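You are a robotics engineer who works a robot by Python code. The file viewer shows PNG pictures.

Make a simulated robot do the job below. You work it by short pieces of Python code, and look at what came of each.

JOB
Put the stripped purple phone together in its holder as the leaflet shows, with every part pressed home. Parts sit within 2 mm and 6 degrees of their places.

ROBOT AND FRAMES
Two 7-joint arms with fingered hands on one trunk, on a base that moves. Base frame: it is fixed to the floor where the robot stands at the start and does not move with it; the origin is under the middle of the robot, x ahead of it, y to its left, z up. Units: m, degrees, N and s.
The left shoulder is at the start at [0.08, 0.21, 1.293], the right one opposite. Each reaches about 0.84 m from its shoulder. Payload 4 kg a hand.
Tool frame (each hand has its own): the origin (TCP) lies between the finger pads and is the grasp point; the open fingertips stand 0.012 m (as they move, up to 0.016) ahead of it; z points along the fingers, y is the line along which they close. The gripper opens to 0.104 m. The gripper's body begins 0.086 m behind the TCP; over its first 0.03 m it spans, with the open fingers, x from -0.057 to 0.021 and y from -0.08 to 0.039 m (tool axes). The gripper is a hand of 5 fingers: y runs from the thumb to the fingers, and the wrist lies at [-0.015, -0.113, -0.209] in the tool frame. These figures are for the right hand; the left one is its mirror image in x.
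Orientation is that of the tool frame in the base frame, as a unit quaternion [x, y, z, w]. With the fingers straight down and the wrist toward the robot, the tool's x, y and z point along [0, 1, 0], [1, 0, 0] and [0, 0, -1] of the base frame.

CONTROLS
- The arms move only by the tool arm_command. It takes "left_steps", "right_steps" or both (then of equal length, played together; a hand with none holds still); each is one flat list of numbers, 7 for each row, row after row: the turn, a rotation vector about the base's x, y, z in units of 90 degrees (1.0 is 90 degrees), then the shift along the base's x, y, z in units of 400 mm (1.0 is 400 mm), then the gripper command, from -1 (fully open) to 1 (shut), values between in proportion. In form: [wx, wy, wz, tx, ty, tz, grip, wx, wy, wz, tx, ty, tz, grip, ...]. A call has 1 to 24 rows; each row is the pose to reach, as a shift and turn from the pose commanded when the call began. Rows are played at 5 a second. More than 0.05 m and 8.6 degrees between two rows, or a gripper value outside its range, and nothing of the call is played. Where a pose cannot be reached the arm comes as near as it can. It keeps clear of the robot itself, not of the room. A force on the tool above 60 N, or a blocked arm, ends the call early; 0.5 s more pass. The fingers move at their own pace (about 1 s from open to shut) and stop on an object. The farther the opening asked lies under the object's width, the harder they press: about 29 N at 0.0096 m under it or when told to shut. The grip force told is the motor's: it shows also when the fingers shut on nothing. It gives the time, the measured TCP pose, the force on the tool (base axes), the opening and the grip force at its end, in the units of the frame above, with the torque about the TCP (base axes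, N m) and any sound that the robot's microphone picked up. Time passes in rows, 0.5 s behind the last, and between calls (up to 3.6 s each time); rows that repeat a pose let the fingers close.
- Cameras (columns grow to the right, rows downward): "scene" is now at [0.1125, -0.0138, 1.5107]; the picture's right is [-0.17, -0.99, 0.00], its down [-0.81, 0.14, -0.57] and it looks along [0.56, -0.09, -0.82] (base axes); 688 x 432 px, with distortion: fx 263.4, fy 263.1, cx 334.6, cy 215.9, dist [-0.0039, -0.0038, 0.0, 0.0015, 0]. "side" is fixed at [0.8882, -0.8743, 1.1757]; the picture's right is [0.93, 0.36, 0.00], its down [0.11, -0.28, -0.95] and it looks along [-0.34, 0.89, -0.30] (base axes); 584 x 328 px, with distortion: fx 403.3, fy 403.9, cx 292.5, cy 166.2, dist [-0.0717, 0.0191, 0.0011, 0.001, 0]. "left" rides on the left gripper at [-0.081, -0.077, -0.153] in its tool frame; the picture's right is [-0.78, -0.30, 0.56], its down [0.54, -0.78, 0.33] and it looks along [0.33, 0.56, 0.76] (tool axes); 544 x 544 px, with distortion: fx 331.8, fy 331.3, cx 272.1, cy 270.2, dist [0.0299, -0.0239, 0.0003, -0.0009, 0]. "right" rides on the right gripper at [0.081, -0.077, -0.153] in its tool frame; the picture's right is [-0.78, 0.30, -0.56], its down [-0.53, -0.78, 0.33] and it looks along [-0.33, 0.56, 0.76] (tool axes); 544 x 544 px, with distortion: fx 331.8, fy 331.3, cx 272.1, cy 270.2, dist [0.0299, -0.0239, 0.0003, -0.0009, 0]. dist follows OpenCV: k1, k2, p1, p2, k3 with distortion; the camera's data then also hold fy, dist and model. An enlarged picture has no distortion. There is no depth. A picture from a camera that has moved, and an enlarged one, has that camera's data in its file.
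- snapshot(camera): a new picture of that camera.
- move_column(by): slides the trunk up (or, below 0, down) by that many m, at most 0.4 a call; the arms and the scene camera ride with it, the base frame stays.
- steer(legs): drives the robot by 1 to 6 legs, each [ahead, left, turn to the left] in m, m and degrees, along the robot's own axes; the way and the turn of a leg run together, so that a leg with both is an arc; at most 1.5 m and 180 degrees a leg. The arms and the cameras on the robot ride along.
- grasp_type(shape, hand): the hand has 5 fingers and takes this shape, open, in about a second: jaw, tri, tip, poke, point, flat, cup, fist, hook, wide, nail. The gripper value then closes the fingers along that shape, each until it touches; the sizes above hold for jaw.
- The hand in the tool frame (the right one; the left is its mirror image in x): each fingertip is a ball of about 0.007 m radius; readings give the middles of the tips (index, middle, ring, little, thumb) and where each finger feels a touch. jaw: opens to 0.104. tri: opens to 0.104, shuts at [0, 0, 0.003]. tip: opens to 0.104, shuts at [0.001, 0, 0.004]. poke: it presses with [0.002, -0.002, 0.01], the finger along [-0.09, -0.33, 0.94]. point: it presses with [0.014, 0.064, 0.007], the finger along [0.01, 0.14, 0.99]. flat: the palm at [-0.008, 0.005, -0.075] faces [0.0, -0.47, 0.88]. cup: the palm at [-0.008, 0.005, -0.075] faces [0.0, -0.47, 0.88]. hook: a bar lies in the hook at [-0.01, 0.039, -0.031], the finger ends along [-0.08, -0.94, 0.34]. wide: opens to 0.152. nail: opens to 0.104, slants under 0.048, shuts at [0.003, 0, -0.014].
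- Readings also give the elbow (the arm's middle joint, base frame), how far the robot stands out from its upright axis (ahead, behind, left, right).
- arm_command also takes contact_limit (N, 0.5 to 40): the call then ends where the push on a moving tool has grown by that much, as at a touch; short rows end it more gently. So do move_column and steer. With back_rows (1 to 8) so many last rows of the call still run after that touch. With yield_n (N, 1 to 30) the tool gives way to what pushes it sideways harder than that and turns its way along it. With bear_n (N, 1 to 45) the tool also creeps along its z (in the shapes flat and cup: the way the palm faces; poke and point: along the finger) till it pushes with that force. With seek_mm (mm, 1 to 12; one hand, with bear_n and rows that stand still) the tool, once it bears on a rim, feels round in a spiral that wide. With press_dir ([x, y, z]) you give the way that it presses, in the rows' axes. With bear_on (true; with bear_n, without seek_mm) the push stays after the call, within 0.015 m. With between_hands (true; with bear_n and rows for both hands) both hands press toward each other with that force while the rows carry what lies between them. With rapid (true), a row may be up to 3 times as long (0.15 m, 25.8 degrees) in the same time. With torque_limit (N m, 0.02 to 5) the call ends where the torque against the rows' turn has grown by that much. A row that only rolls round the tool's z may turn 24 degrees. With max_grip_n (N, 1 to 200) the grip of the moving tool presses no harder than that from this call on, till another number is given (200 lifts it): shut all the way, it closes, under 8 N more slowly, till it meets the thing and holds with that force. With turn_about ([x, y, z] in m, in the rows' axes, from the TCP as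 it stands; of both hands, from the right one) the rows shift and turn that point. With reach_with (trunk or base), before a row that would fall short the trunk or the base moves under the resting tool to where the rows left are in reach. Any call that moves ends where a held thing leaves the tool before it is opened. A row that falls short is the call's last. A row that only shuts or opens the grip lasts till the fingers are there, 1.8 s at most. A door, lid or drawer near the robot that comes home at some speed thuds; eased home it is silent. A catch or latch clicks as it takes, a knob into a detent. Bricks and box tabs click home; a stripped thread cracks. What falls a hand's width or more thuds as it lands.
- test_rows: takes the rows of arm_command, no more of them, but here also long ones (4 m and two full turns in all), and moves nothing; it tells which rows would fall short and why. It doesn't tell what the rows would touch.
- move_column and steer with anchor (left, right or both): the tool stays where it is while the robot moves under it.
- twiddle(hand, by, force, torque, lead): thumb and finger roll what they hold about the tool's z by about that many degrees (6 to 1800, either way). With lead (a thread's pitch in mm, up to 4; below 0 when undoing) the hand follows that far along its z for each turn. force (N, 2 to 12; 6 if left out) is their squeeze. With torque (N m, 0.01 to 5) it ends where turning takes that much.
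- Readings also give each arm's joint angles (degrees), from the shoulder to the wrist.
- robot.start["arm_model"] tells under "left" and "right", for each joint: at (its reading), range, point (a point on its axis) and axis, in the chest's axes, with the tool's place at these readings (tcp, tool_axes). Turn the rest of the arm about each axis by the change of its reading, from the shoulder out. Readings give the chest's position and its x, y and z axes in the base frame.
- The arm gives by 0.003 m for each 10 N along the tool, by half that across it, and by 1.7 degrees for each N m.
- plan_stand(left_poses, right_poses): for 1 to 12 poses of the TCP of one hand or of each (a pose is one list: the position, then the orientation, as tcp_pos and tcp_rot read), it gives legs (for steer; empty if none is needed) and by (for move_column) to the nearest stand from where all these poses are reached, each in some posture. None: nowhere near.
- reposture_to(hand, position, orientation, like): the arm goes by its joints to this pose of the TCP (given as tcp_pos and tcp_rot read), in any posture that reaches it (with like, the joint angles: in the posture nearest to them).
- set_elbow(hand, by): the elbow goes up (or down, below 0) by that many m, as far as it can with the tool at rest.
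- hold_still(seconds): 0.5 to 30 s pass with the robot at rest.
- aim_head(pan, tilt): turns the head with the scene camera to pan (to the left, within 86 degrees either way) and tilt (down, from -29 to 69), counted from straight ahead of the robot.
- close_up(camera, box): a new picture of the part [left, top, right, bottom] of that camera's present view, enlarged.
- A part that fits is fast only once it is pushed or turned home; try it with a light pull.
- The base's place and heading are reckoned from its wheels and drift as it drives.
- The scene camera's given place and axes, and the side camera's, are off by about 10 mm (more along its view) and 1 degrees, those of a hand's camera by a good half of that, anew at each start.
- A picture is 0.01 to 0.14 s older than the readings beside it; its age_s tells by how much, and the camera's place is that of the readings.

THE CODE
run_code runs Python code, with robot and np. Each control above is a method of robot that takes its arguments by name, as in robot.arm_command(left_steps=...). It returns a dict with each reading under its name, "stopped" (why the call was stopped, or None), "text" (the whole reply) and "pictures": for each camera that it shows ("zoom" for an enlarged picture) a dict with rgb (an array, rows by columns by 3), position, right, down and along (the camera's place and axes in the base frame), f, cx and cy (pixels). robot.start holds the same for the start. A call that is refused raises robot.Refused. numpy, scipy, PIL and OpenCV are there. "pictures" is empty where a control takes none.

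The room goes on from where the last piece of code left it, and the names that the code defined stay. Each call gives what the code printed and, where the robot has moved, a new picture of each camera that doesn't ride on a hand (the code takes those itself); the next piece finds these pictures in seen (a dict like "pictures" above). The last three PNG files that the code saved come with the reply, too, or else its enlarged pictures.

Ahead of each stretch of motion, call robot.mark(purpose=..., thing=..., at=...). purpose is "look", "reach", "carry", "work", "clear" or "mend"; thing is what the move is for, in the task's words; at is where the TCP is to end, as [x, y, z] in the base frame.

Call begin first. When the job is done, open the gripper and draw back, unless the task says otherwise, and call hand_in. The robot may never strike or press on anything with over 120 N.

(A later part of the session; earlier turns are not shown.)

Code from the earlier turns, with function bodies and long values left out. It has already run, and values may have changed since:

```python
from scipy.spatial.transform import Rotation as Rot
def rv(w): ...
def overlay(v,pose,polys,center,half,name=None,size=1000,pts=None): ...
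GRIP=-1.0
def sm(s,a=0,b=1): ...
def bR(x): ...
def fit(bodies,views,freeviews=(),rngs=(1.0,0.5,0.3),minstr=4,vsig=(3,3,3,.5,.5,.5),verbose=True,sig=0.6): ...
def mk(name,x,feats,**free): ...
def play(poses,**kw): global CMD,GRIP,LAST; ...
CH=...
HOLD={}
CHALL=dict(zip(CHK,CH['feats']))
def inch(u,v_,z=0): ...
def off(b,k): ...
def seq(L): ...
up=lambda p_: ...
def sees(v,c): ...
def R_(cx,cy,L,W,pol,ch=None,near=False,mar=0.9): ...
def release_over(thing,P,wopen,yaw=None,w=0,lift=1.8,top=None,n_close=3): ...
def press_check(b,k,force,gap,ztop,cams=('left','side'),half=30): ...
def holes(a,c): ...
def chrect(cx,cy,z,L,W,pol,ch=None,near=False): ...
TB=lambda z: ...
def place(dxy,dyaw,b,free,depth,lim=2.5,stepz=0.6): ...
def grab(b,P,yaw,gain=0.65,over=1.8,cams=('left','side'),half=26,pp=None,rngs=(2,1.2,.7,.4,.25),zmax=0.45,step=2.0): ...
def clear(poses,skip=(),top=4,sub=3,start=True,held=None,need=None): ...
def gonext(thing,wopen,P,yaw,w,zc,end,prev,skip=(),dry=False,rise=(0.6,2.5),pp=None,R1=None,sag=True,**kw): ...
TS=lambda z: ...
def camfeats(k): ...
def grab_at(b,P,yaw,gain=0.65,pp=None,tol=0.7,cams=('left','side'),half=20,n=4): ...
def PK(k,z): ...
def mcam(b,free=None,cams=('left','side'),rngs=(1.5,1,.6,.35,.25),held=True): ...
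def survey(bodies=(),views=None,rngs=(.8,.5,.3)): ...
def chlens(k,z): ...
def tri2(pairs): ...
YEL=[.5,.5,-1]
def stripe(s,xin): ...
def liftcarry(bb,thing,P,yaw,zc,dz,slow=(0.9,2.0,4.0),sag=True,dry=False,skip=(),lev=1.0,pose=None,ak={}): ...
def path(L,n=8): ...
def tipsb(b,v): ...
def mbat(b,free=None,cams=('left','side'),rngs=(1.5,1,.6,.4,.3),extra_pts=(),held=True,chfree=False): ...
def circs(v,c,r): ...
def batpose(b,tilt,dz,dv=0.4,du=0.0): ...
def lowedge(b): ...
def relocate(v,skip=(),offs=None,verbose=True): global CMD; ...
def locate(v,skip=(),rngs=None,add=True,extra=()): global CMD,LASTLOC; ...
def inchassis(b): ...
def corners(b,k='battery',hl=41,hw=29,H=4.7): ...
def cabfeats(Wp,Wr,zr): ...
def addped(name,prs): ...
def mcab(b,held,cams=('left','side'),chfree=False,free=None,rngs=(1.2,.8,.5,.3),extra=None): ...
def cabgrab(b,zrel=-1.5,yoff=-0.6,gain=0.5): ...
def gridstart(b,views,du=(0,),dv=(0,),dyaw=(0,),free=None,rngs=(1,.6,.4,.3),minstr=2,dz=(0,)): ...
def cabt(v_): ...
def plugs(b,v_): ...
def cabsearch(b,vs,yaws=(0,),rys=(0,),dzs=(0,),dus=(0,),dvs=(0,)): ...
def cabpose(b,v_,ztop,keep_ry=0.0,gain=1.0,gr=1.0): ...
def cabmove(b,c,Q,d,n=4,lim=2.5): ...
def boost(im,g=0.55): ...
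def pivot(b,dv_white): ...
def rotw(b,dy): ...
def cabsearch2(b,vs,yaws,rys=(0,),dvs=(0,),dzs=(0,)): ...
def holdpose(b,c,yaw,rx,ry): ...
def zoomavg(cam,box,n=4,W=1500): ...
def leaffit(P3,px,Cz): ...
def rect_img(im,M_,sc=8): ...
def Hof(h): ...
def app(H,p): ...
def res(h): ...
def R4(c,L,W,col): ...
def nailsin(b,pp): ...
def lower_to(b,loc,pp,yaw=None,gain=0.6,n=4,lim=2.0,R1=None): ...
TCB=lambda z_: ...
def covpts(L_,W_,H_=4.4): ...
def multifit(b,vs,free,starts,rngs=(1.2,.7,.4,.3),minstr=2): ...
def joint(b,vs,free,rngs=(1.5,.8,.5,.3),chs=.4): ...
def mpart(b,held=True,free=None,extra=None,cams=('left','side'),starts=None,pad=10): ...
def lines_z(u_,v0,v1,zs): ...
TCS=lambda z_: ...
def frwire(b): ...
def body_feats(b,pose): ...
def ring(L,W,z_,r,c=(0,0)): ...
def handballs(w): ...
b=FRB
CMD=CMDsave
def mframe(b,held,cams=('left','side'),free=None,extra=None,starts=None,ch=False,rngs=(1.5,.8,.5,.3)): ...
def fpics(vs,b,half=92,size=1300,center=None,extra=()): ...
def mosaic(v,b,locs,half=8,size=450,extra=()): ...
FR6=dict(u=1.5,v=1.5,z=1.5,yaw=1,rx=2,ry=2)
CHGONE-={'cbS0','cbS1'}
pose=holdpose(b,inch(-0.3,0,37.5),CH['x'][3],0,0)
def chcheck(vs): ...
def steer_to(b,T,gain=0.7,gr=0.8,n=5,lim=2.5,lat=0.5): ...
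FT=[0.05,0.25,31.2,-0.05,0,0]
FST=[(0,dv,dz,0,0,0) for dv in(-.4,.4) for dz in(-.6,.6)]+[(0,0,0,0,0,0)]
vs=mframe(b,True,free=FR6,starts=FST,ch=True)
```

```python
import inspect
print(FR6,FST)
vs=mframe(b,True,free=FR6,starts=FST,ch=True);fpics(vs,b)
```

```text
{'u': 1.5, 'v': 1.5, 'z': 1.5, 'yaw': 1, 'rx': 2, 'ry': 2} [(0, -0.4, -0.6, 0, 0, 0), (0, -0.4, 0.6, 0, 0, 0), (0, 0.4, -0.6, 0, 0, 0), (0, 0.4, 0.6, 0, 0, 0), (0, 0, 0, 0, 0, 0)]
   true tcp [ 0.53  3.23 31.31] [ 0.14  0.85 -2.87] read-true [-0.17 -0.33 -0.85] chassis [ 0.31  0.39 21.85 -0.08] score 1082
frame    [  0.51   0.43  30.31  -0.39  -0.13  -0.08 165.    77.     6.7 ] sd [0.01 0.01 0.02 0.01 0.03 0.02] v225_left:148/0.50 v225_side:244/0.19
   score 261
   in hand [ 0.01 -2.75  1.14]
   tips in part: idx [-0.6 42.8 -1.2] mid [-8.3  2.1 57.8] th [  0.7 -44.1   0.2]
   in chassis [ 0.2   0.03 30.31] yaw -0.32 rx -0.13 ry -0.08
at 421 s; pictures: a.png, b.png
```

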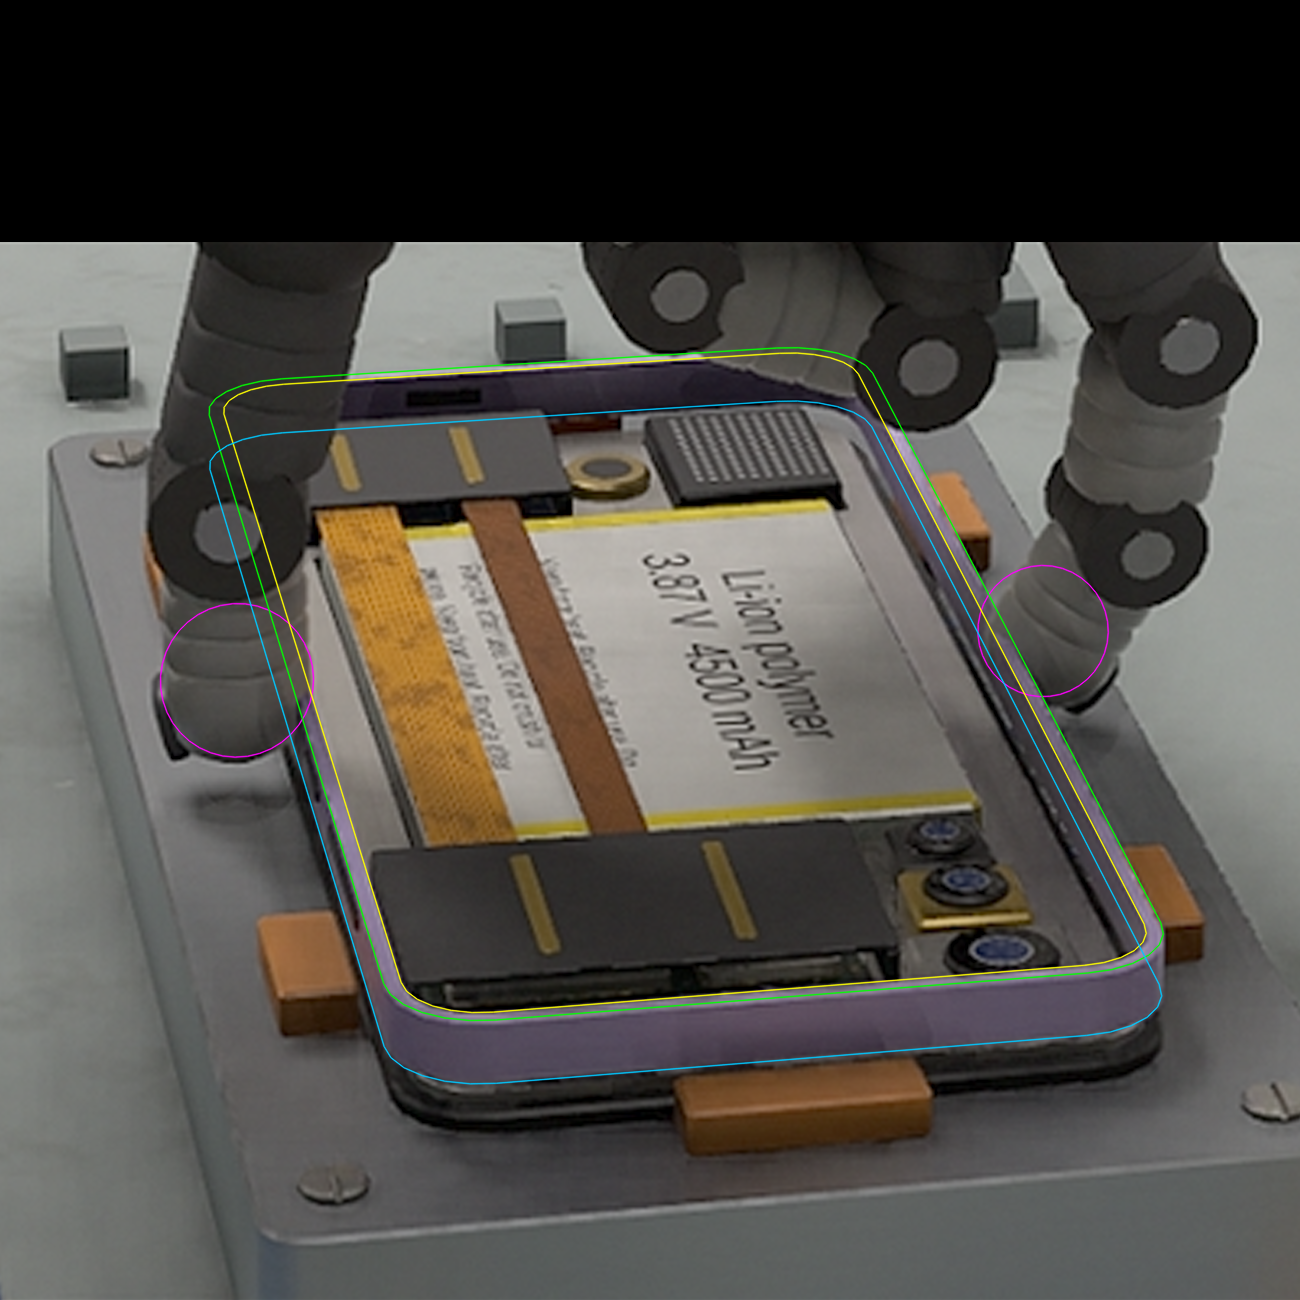

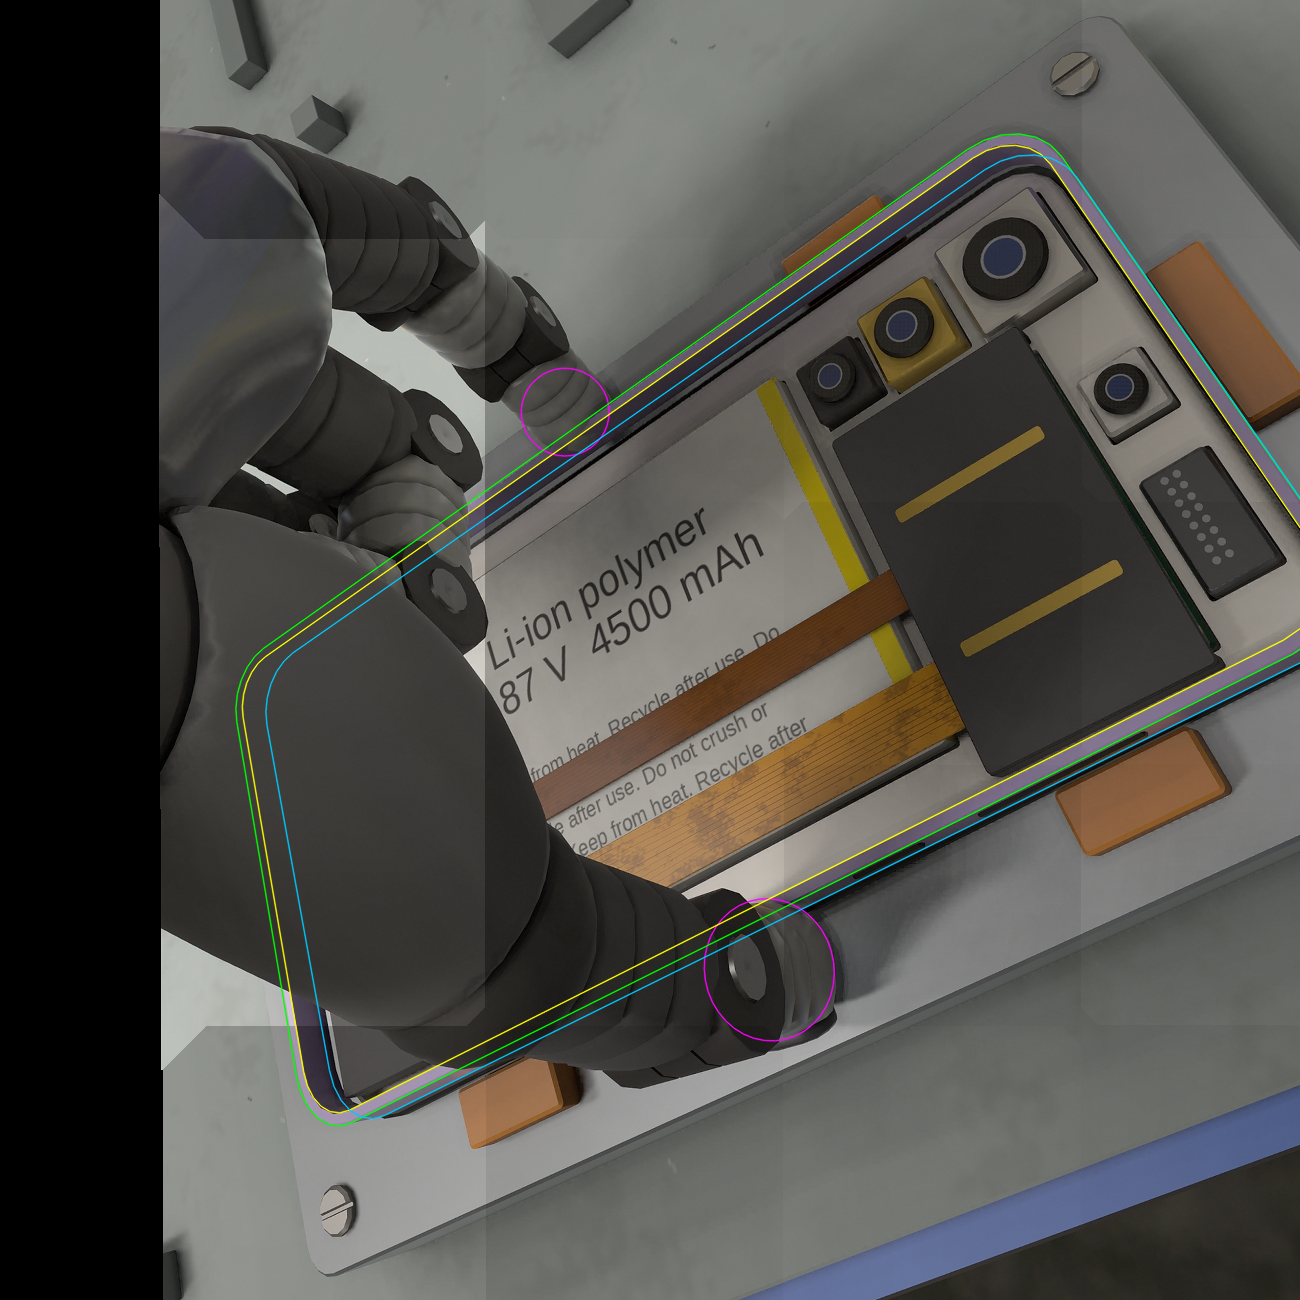

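```python
r=steer_to(b,[0.05,0.25,29.4,-0.05,-0.13,-0.08],gain=0.9,gr=1.0,n=4,lim=2.5,lat=0.5)
vs=mframe(b,True,free=FR6,starts=FST,ch=True);fpics(vs,b)
```

```text
cmd [-0.42 -0.16 -0.91] [0.   0.   0.34]
t=422.1 stop: None | tcp [-0.98  2.7  29.75] ang [ 0.52  0.77 -2.85] F [0.6 0.2 0. ] w 74.6 gf 5.4 idx [ 0.2 40.1  0.3] th [ -0.3 -46.8   3. ]
   > left_touch: [[-0.0006, 0.036, 0.0012], -, -, -, [0.0, -0.041, 0.0033]]
   > left joints allow a turn about the tool's z of: [120.0, -80.0]
    err [-1.07 -0.37 -0.64] [ 0.02 -0.08  0.04]
   true tcp [ 0.01  3.39 29.71] [ 0.66  0.83 -2.89] read-true [-0.98 -0.69  0.04] chassis [ 0.32  0.36 21.85 -0.07] score 1064
frame    [ -0.02   0.41  28.76  -0.    -0.07  -0.32 165.    77.     6.7 ] sd [0.01 0.01 0.02 0.01 0.03 0.02] v226_left:141/0.50 v226_side:236/0.18
   score 236
   in hand [ 0.05 -2.93  1.1 ]
   tips in part: idx [-0.7 43.  -1.3] mid [-8.   2.4 57.8] th [  0.9 -43.9   0.2]
   in chassis [-0.35  0.05 28.76] yaw 0.07 rx -0.07 ry -0.32
at 422 s; pictures: scene, side, a.png, b.png
```

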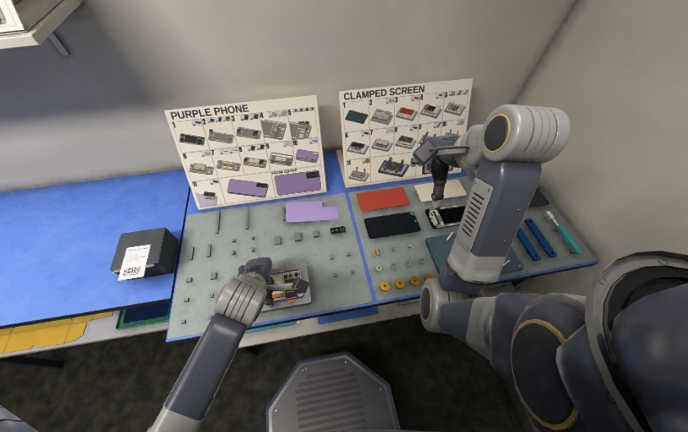

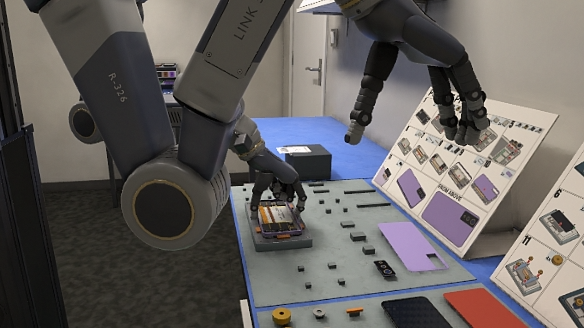

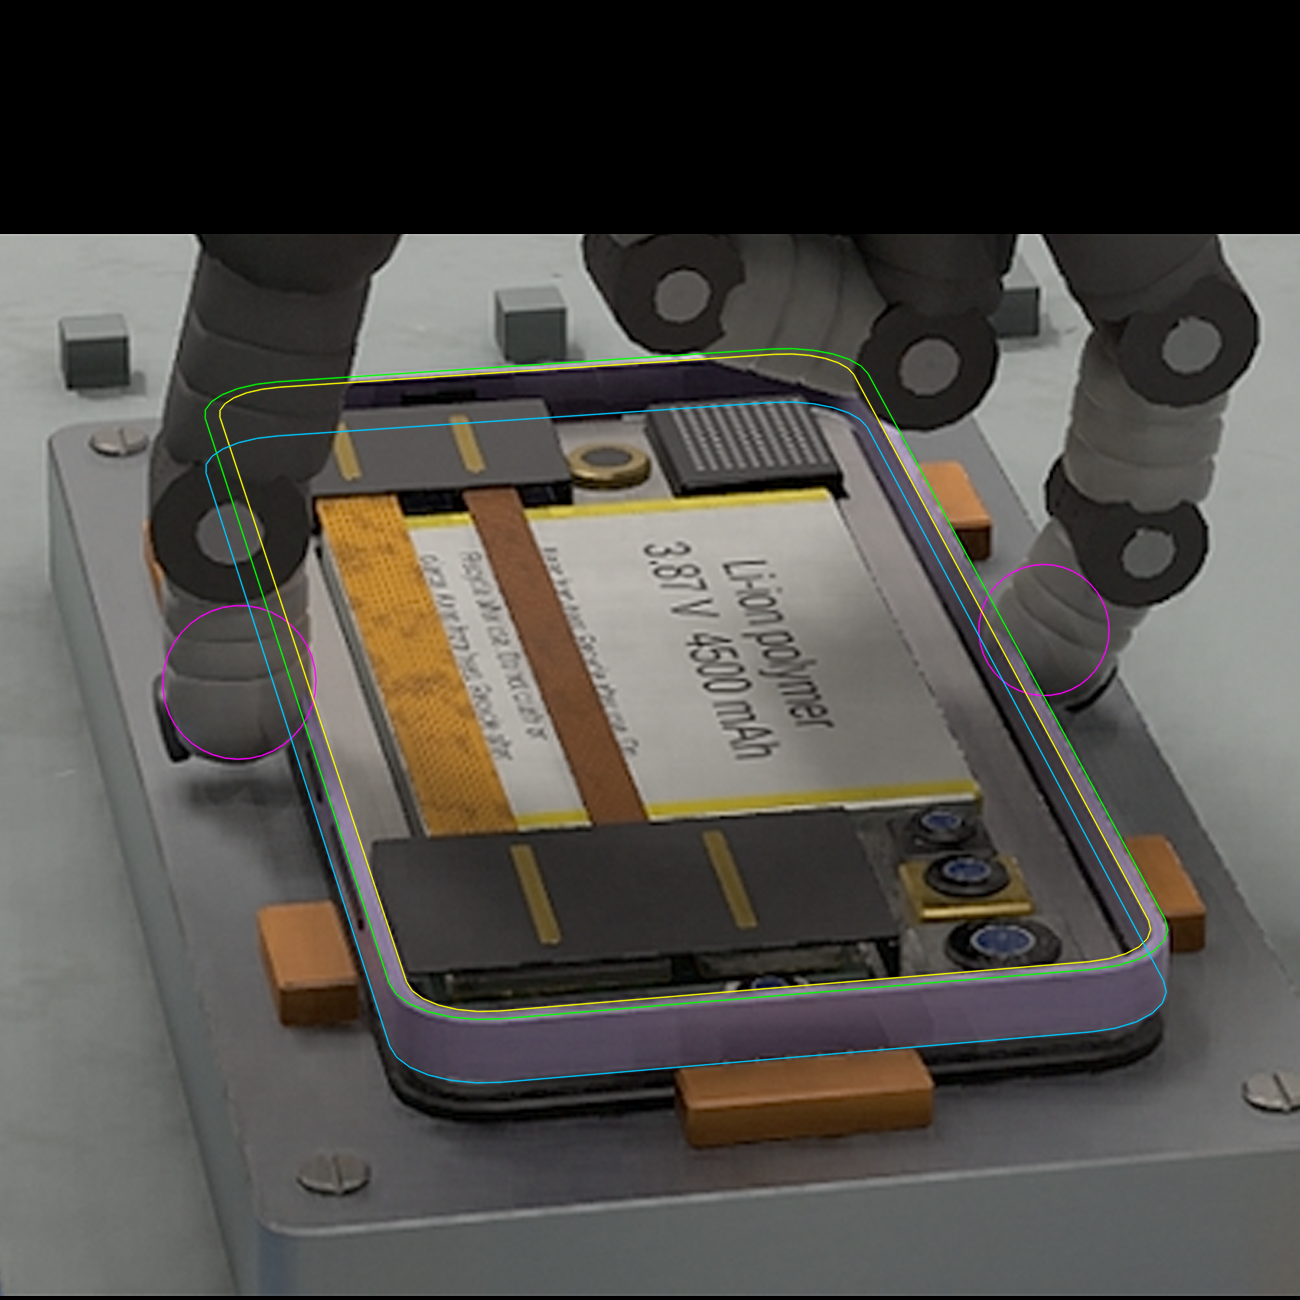

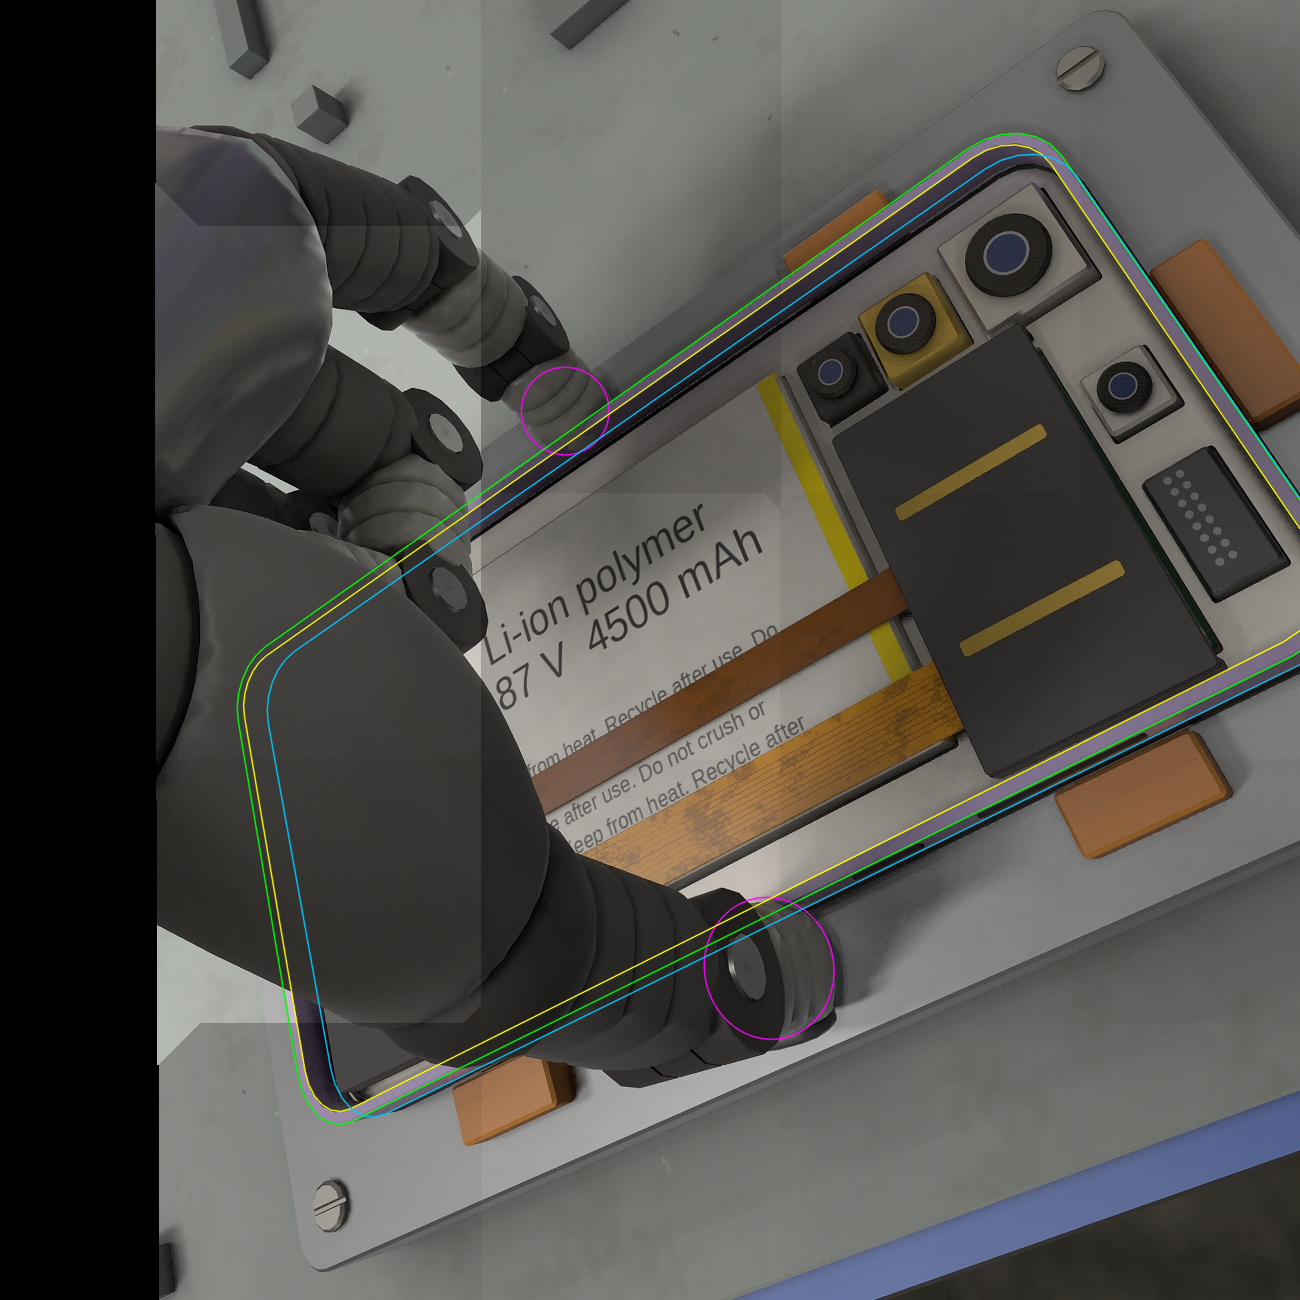

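```python
r=place(np.array([0.1,-0.25]),0,b,0.2,1.0,lim=2.0,stepz=0.5)
vs=mframe(b,True,free=FR6,starts=FST,ch=True);fpics(vs,b)
```

```text
cmd [ 0.1  -0.25] 0
t=423.9 stop: stopped in row 5 (left hand): the force on the tool changed by as much as was asked; the commanded pose now lies on the row's line, as far along as the tool got | tcp [-0.37  2.17 29.65] ang [ 0.52  0.77 -2.85] F [-0.2  0.7  0.8] w 74.5 gf 4.8 idx [-0.3 41.   0.8] th [ -0.3 -46.8   3. ]
   > left_touch: [[0.0007, 0.0353, 0.0], -, -, -, [-0.0004, -0.04, 0.0027]]
   > left joints allow a turn about the tool's z of: [130.0, -80.0]
   > stopped in row 5 (left hand): the force on the tool changed by as much as was asked; the commanded pose now lies on the row's line, as far along as the tool got
    err [-0.47 -0.97  1.14] [ 0.04 -0.06 -0.14]
   true tcp [ 0.24  2.44 29.77] [ 0.64  0.88 -2.93] read-true [-0.61 -0.27 -0.12] chassis [ 0.23  0.15 21.85 -0.08] score 1057
frame    [  0.24  -0.32  28.82   0.07  -0.1   -0.14 165.    77.     6.7 ] sd [0.01 0.01 0.02 0.01 0.03 0.02] v227_left:156/0.45 v227_side:228/0.20
   score 250
   in hand [ 0.02 -2.7   1.1 ]
   tips in part: idx [-0.1 43.7 -1.9] mid [-8.2  2.2 57.8] th [  0.8 -44.1   0.3]
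   in chassis [ 0.01 -0.46 28.82] yaw 0.15 rx -0.10 ry -0.14
at 424 s; pictures: scene, side, a.png, b.png
```

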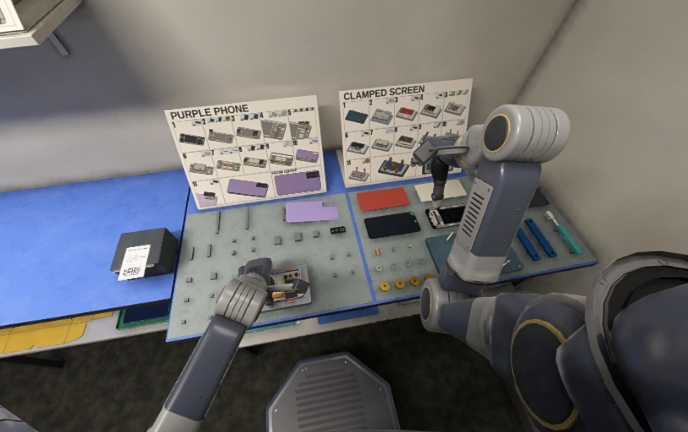

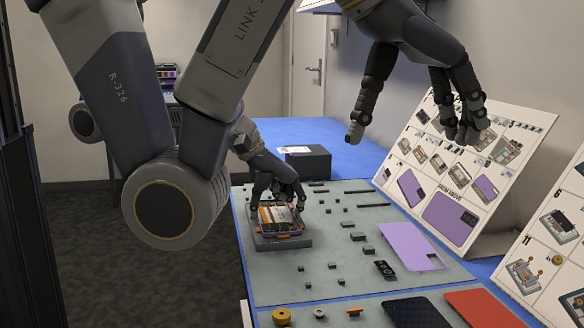

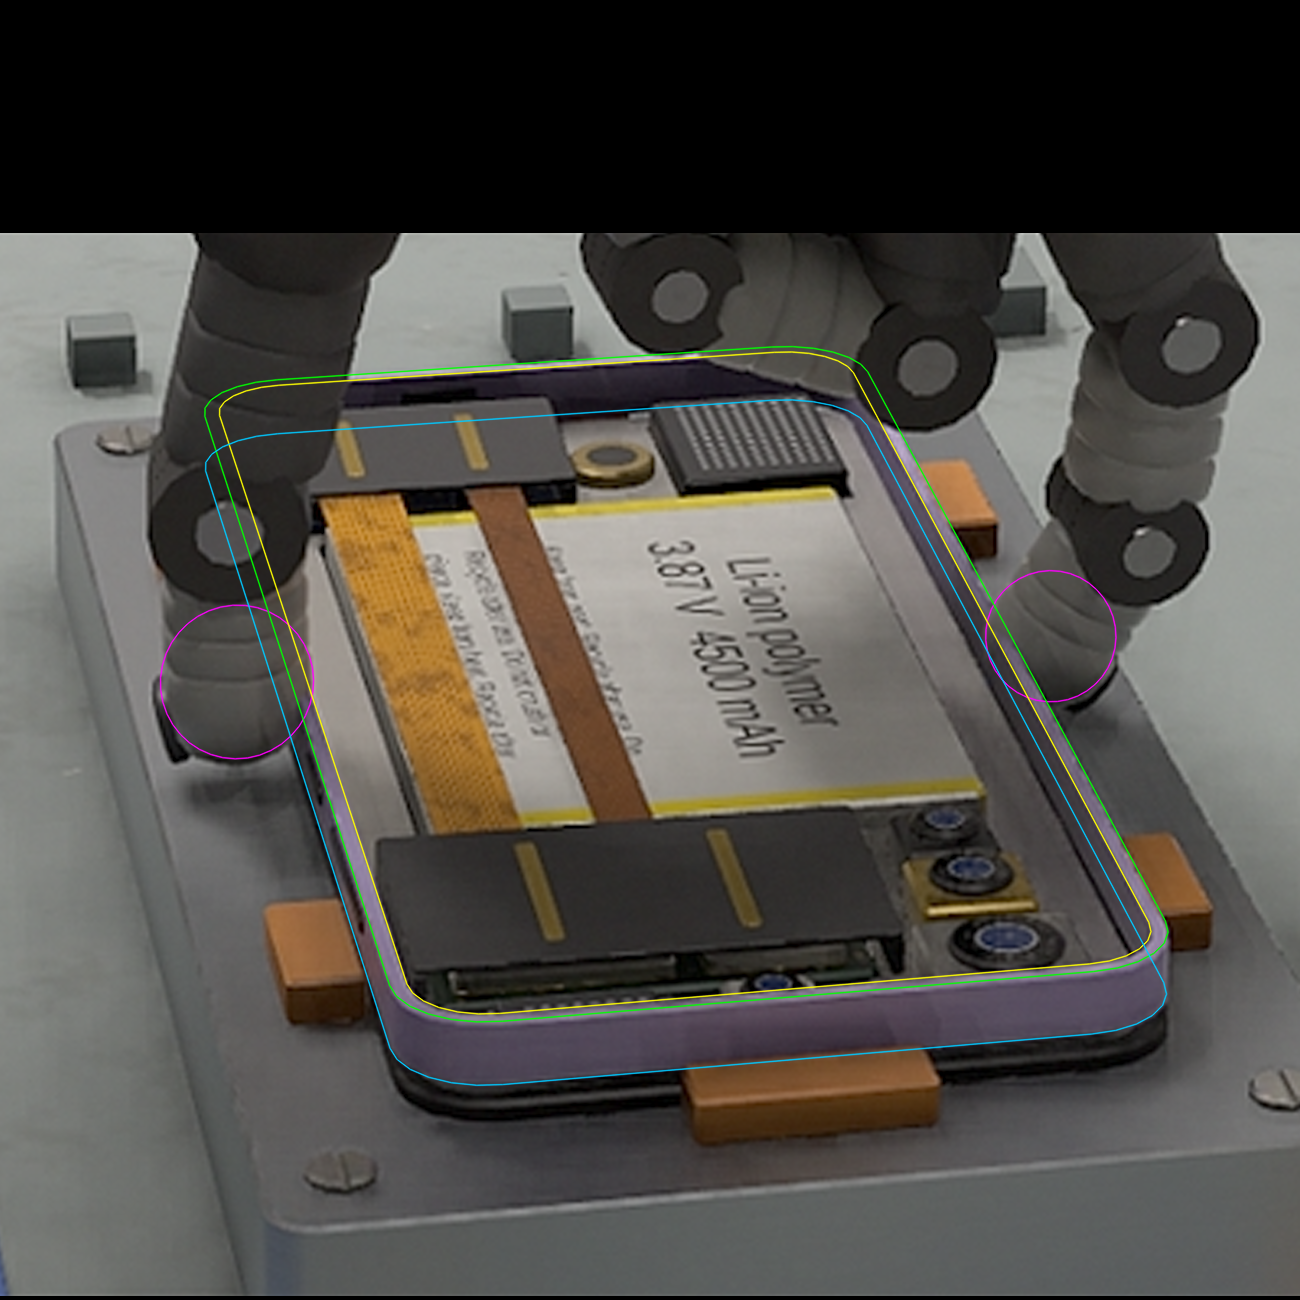

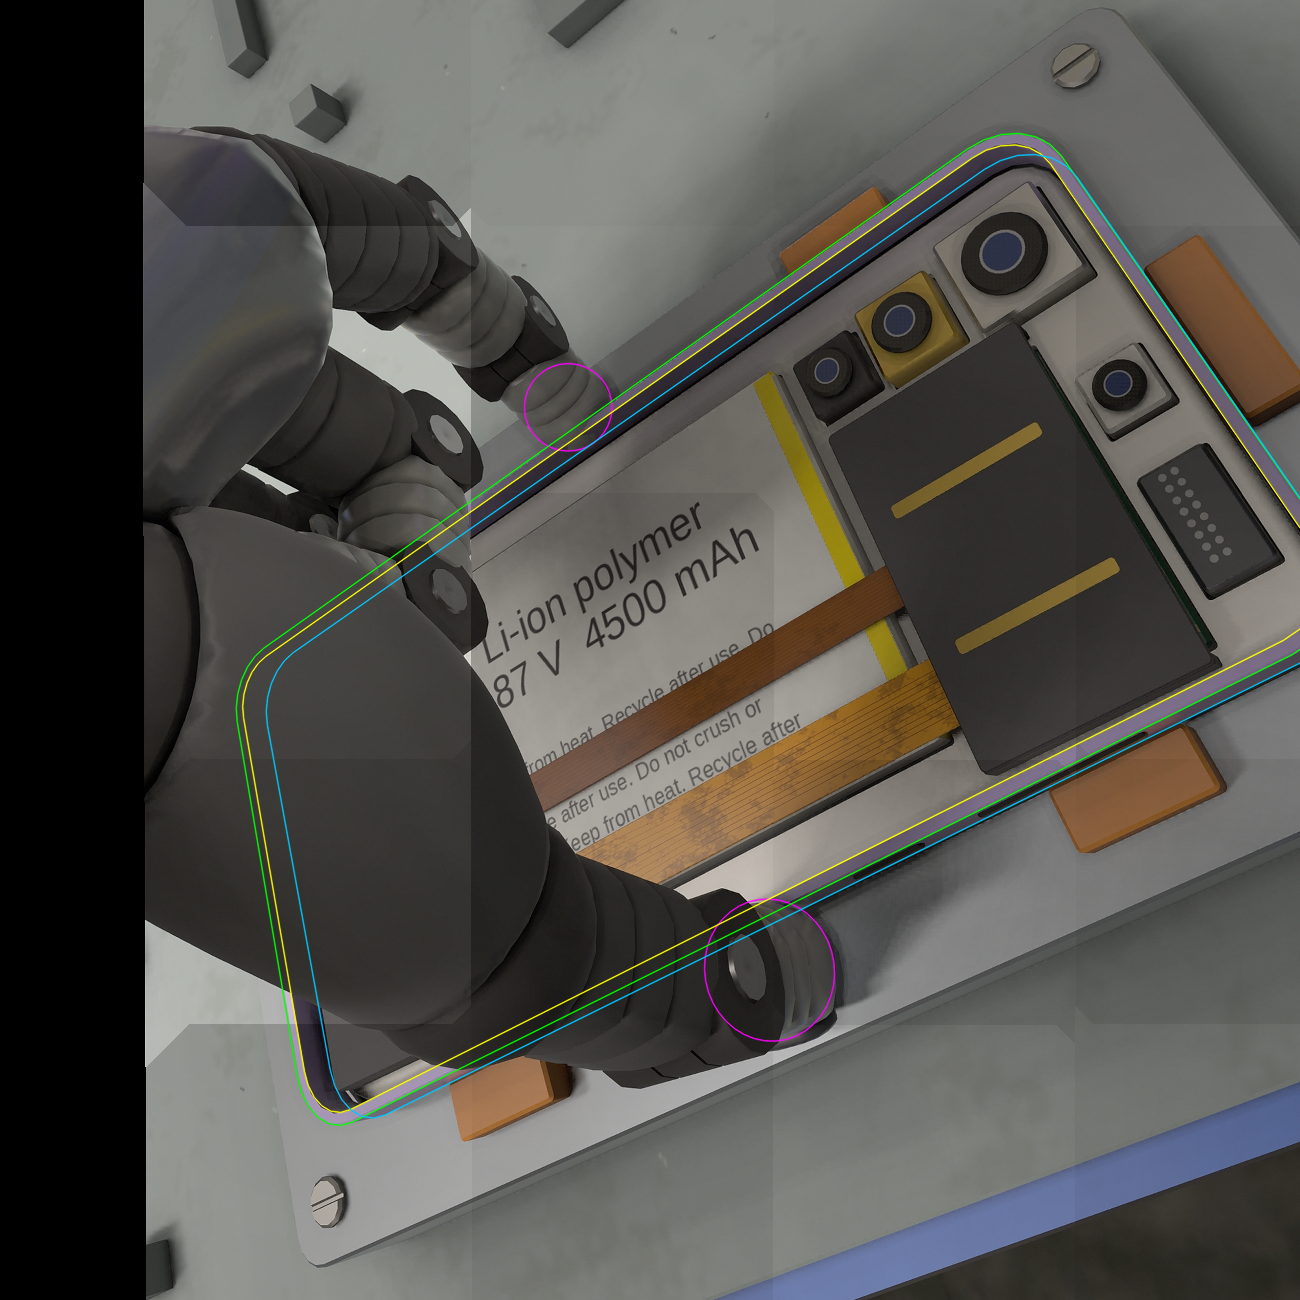

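```python
v=vs[1]
def rrpts(c,yaw,L,W,r,z):
    P=[]
    for cx,cy,a0 in((1,1,0),(-1,1,90),(-1,-1,180),(1,-1,270)):
        for a in np.radians(np.linspace(a0,a0+90,7)): P.append([cx*(L/2-r)+r*np.cos(a),cy*(W/2-r)+r*np.sin(a),0])
    return np.array(P+P[:1])@rv([0,0,yaw]).T+[c[0],c[1],z]
L=[(rrpts(CH['x'],CH['x'][3],165,77,9.5,17.9),(255,0,0)),(rrpts(CH['x'],CH['x'][3],165,77,9.5,19.9),(255,128,0))]
overlay(v,v['pose'],[],[78,-28,22],16,'a.png',1100)
overlay(v,v['pose'],L+frwire(b),[78,-28,22],16,'b.png',1100)
overlay(v,v['pose'],[],[78,28,22],16,'c.png',1100)
```

```text
at 424 s; pictures: a.png, b.png, c.png
```

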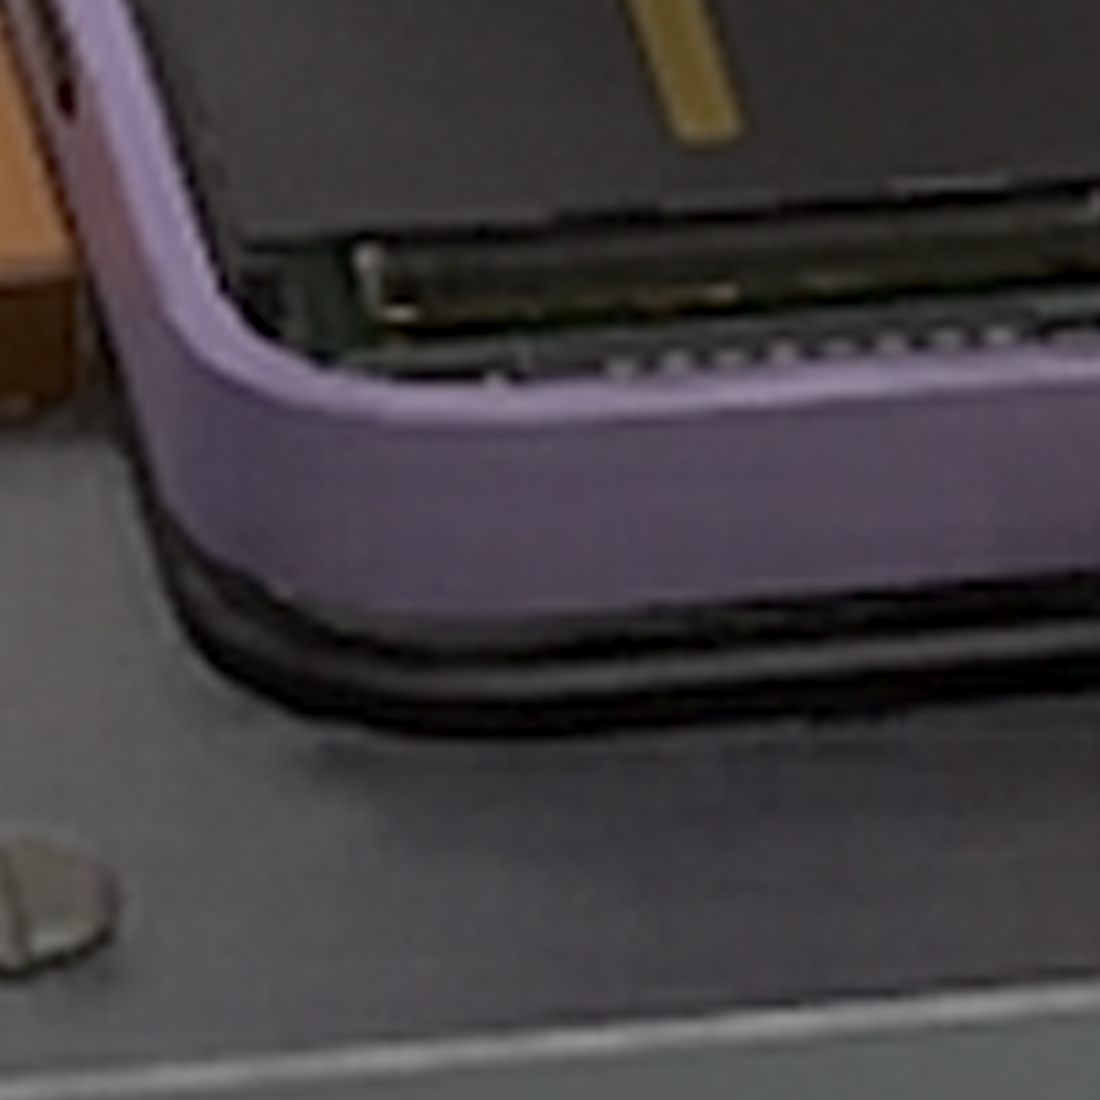

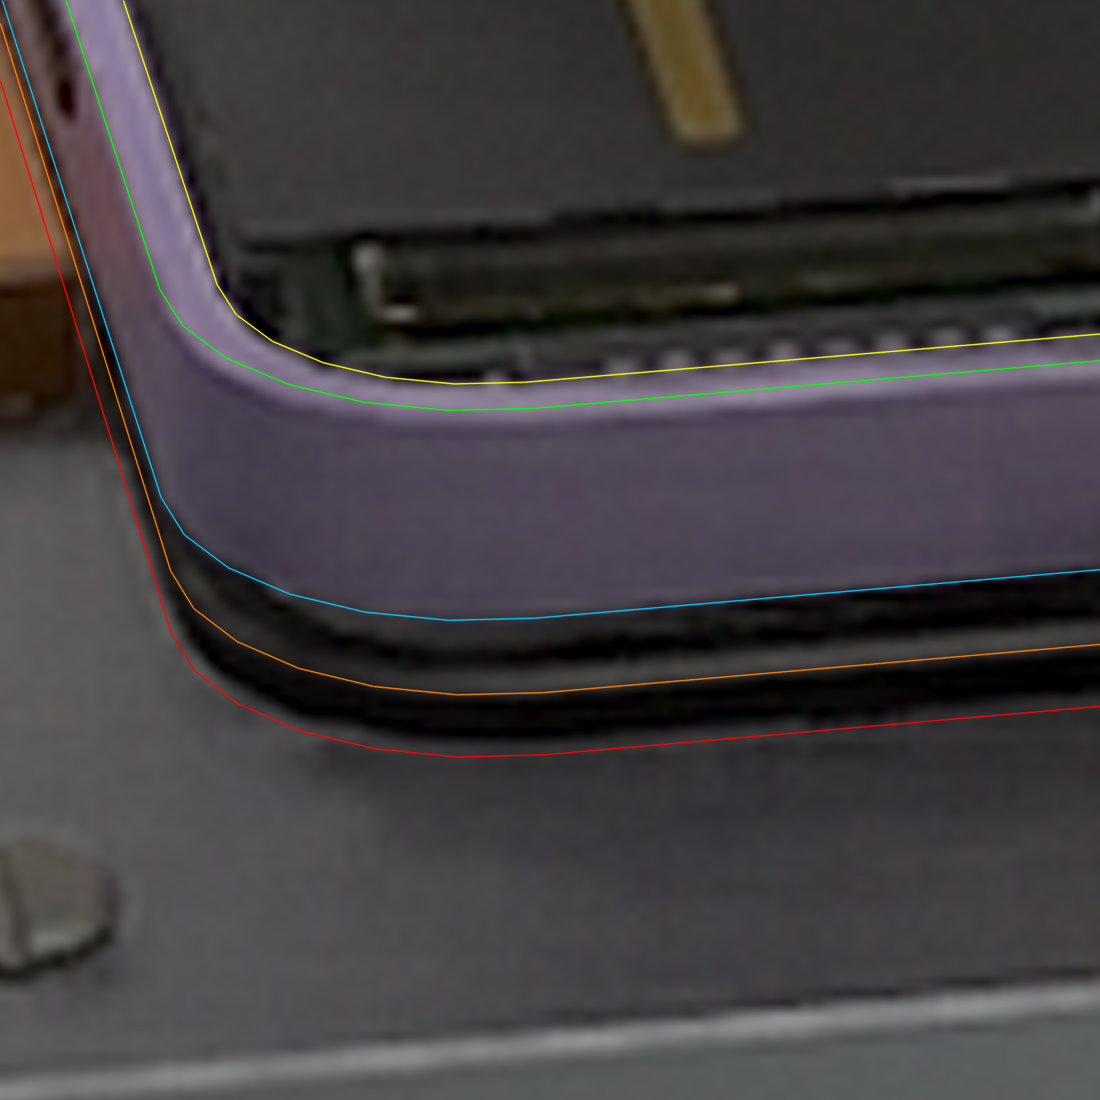

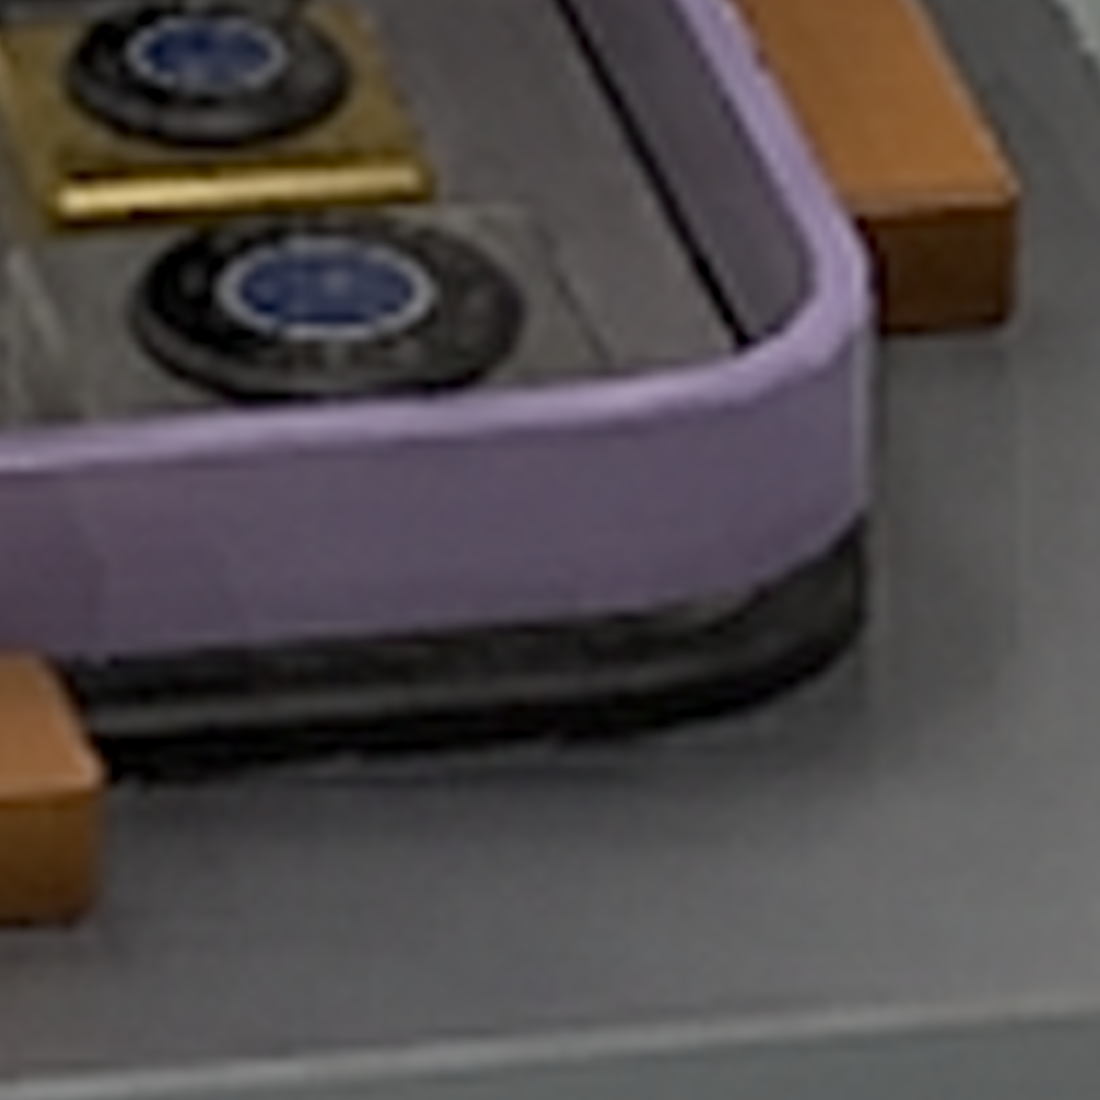

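```python
p0,Ra=CMD
Q=rv([0,0,-0.1])
ps_=[(p0+[-0.05,0.2,0.3],Ra,GRIP),(p0+[-0.1,0.38,0.2],Q@Ra,GRIP)]+[(p0+[-0.1,0.38,-0.45*i],Q@Ra,GRIP) for i in range(1,5)]
r=play(ps_,contact_limit=2.5)
vs=mframe(b,True,free=FR6,starts=FST,ch=True);fpics(vs,b)
```

```text
t=425.9 stop: stopped in row 6 (left hand): the force on the tool changed by as much as was asked; the commanded pose now lies on the row's line, as far along as the tool got | tcp [-1.    2.48 29.05] ang [ 0.68  0.73 -2.69] F [-0.4 -0.3  0.7] w 74.5 gf 4.5 idx [ 0.4 39.6  1.4] th [ -0.3 -46.8   3. ]
   > left_touch: [[-0.0009, 0.0369, 0.0024], -, -, -, [-0.0004, -0.0401, 0.0032]]
   > left joints allow a turn about the tool's z of: [130.0, -80.0]
   > stopped in row 6 (left hand): the force on the tool changed by as much as was asked; the commanded pose now lies on the row's line, as far along as the tool got
    err [-1.15 -0.34  1.08] [ 0.24 -0.15  0.13]
   true tcp [-0.56  3.21 29.46] [ 0.65  0.86 -2.78] read-true [-0.44 -0.73 -0.41] chassis [ 0.01  0.23 21.85 -0.06] score 1073
frame    [ -0.47   0.4   28.53  -0.     0.08  -0.38 165.    77.     6.7 ] sd [0.01 0.01 0.02 0.01 0.03 0.02] v228_left:151/0.43 v228_side:235/0.15
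   score 259
   in hand [-0.08 -2.76  1.06]
   tips in part: idx [-1.  42.3 -2.4] mid [-8.   2.2 57.8] th [  0.7 -44.1   0.3]
   in chassis [-0.48  0.16 28.53] yaw 0.06 rx 0.08 ry -0.38
at 426 s; pictures: scene, side, a.png, b.png
```

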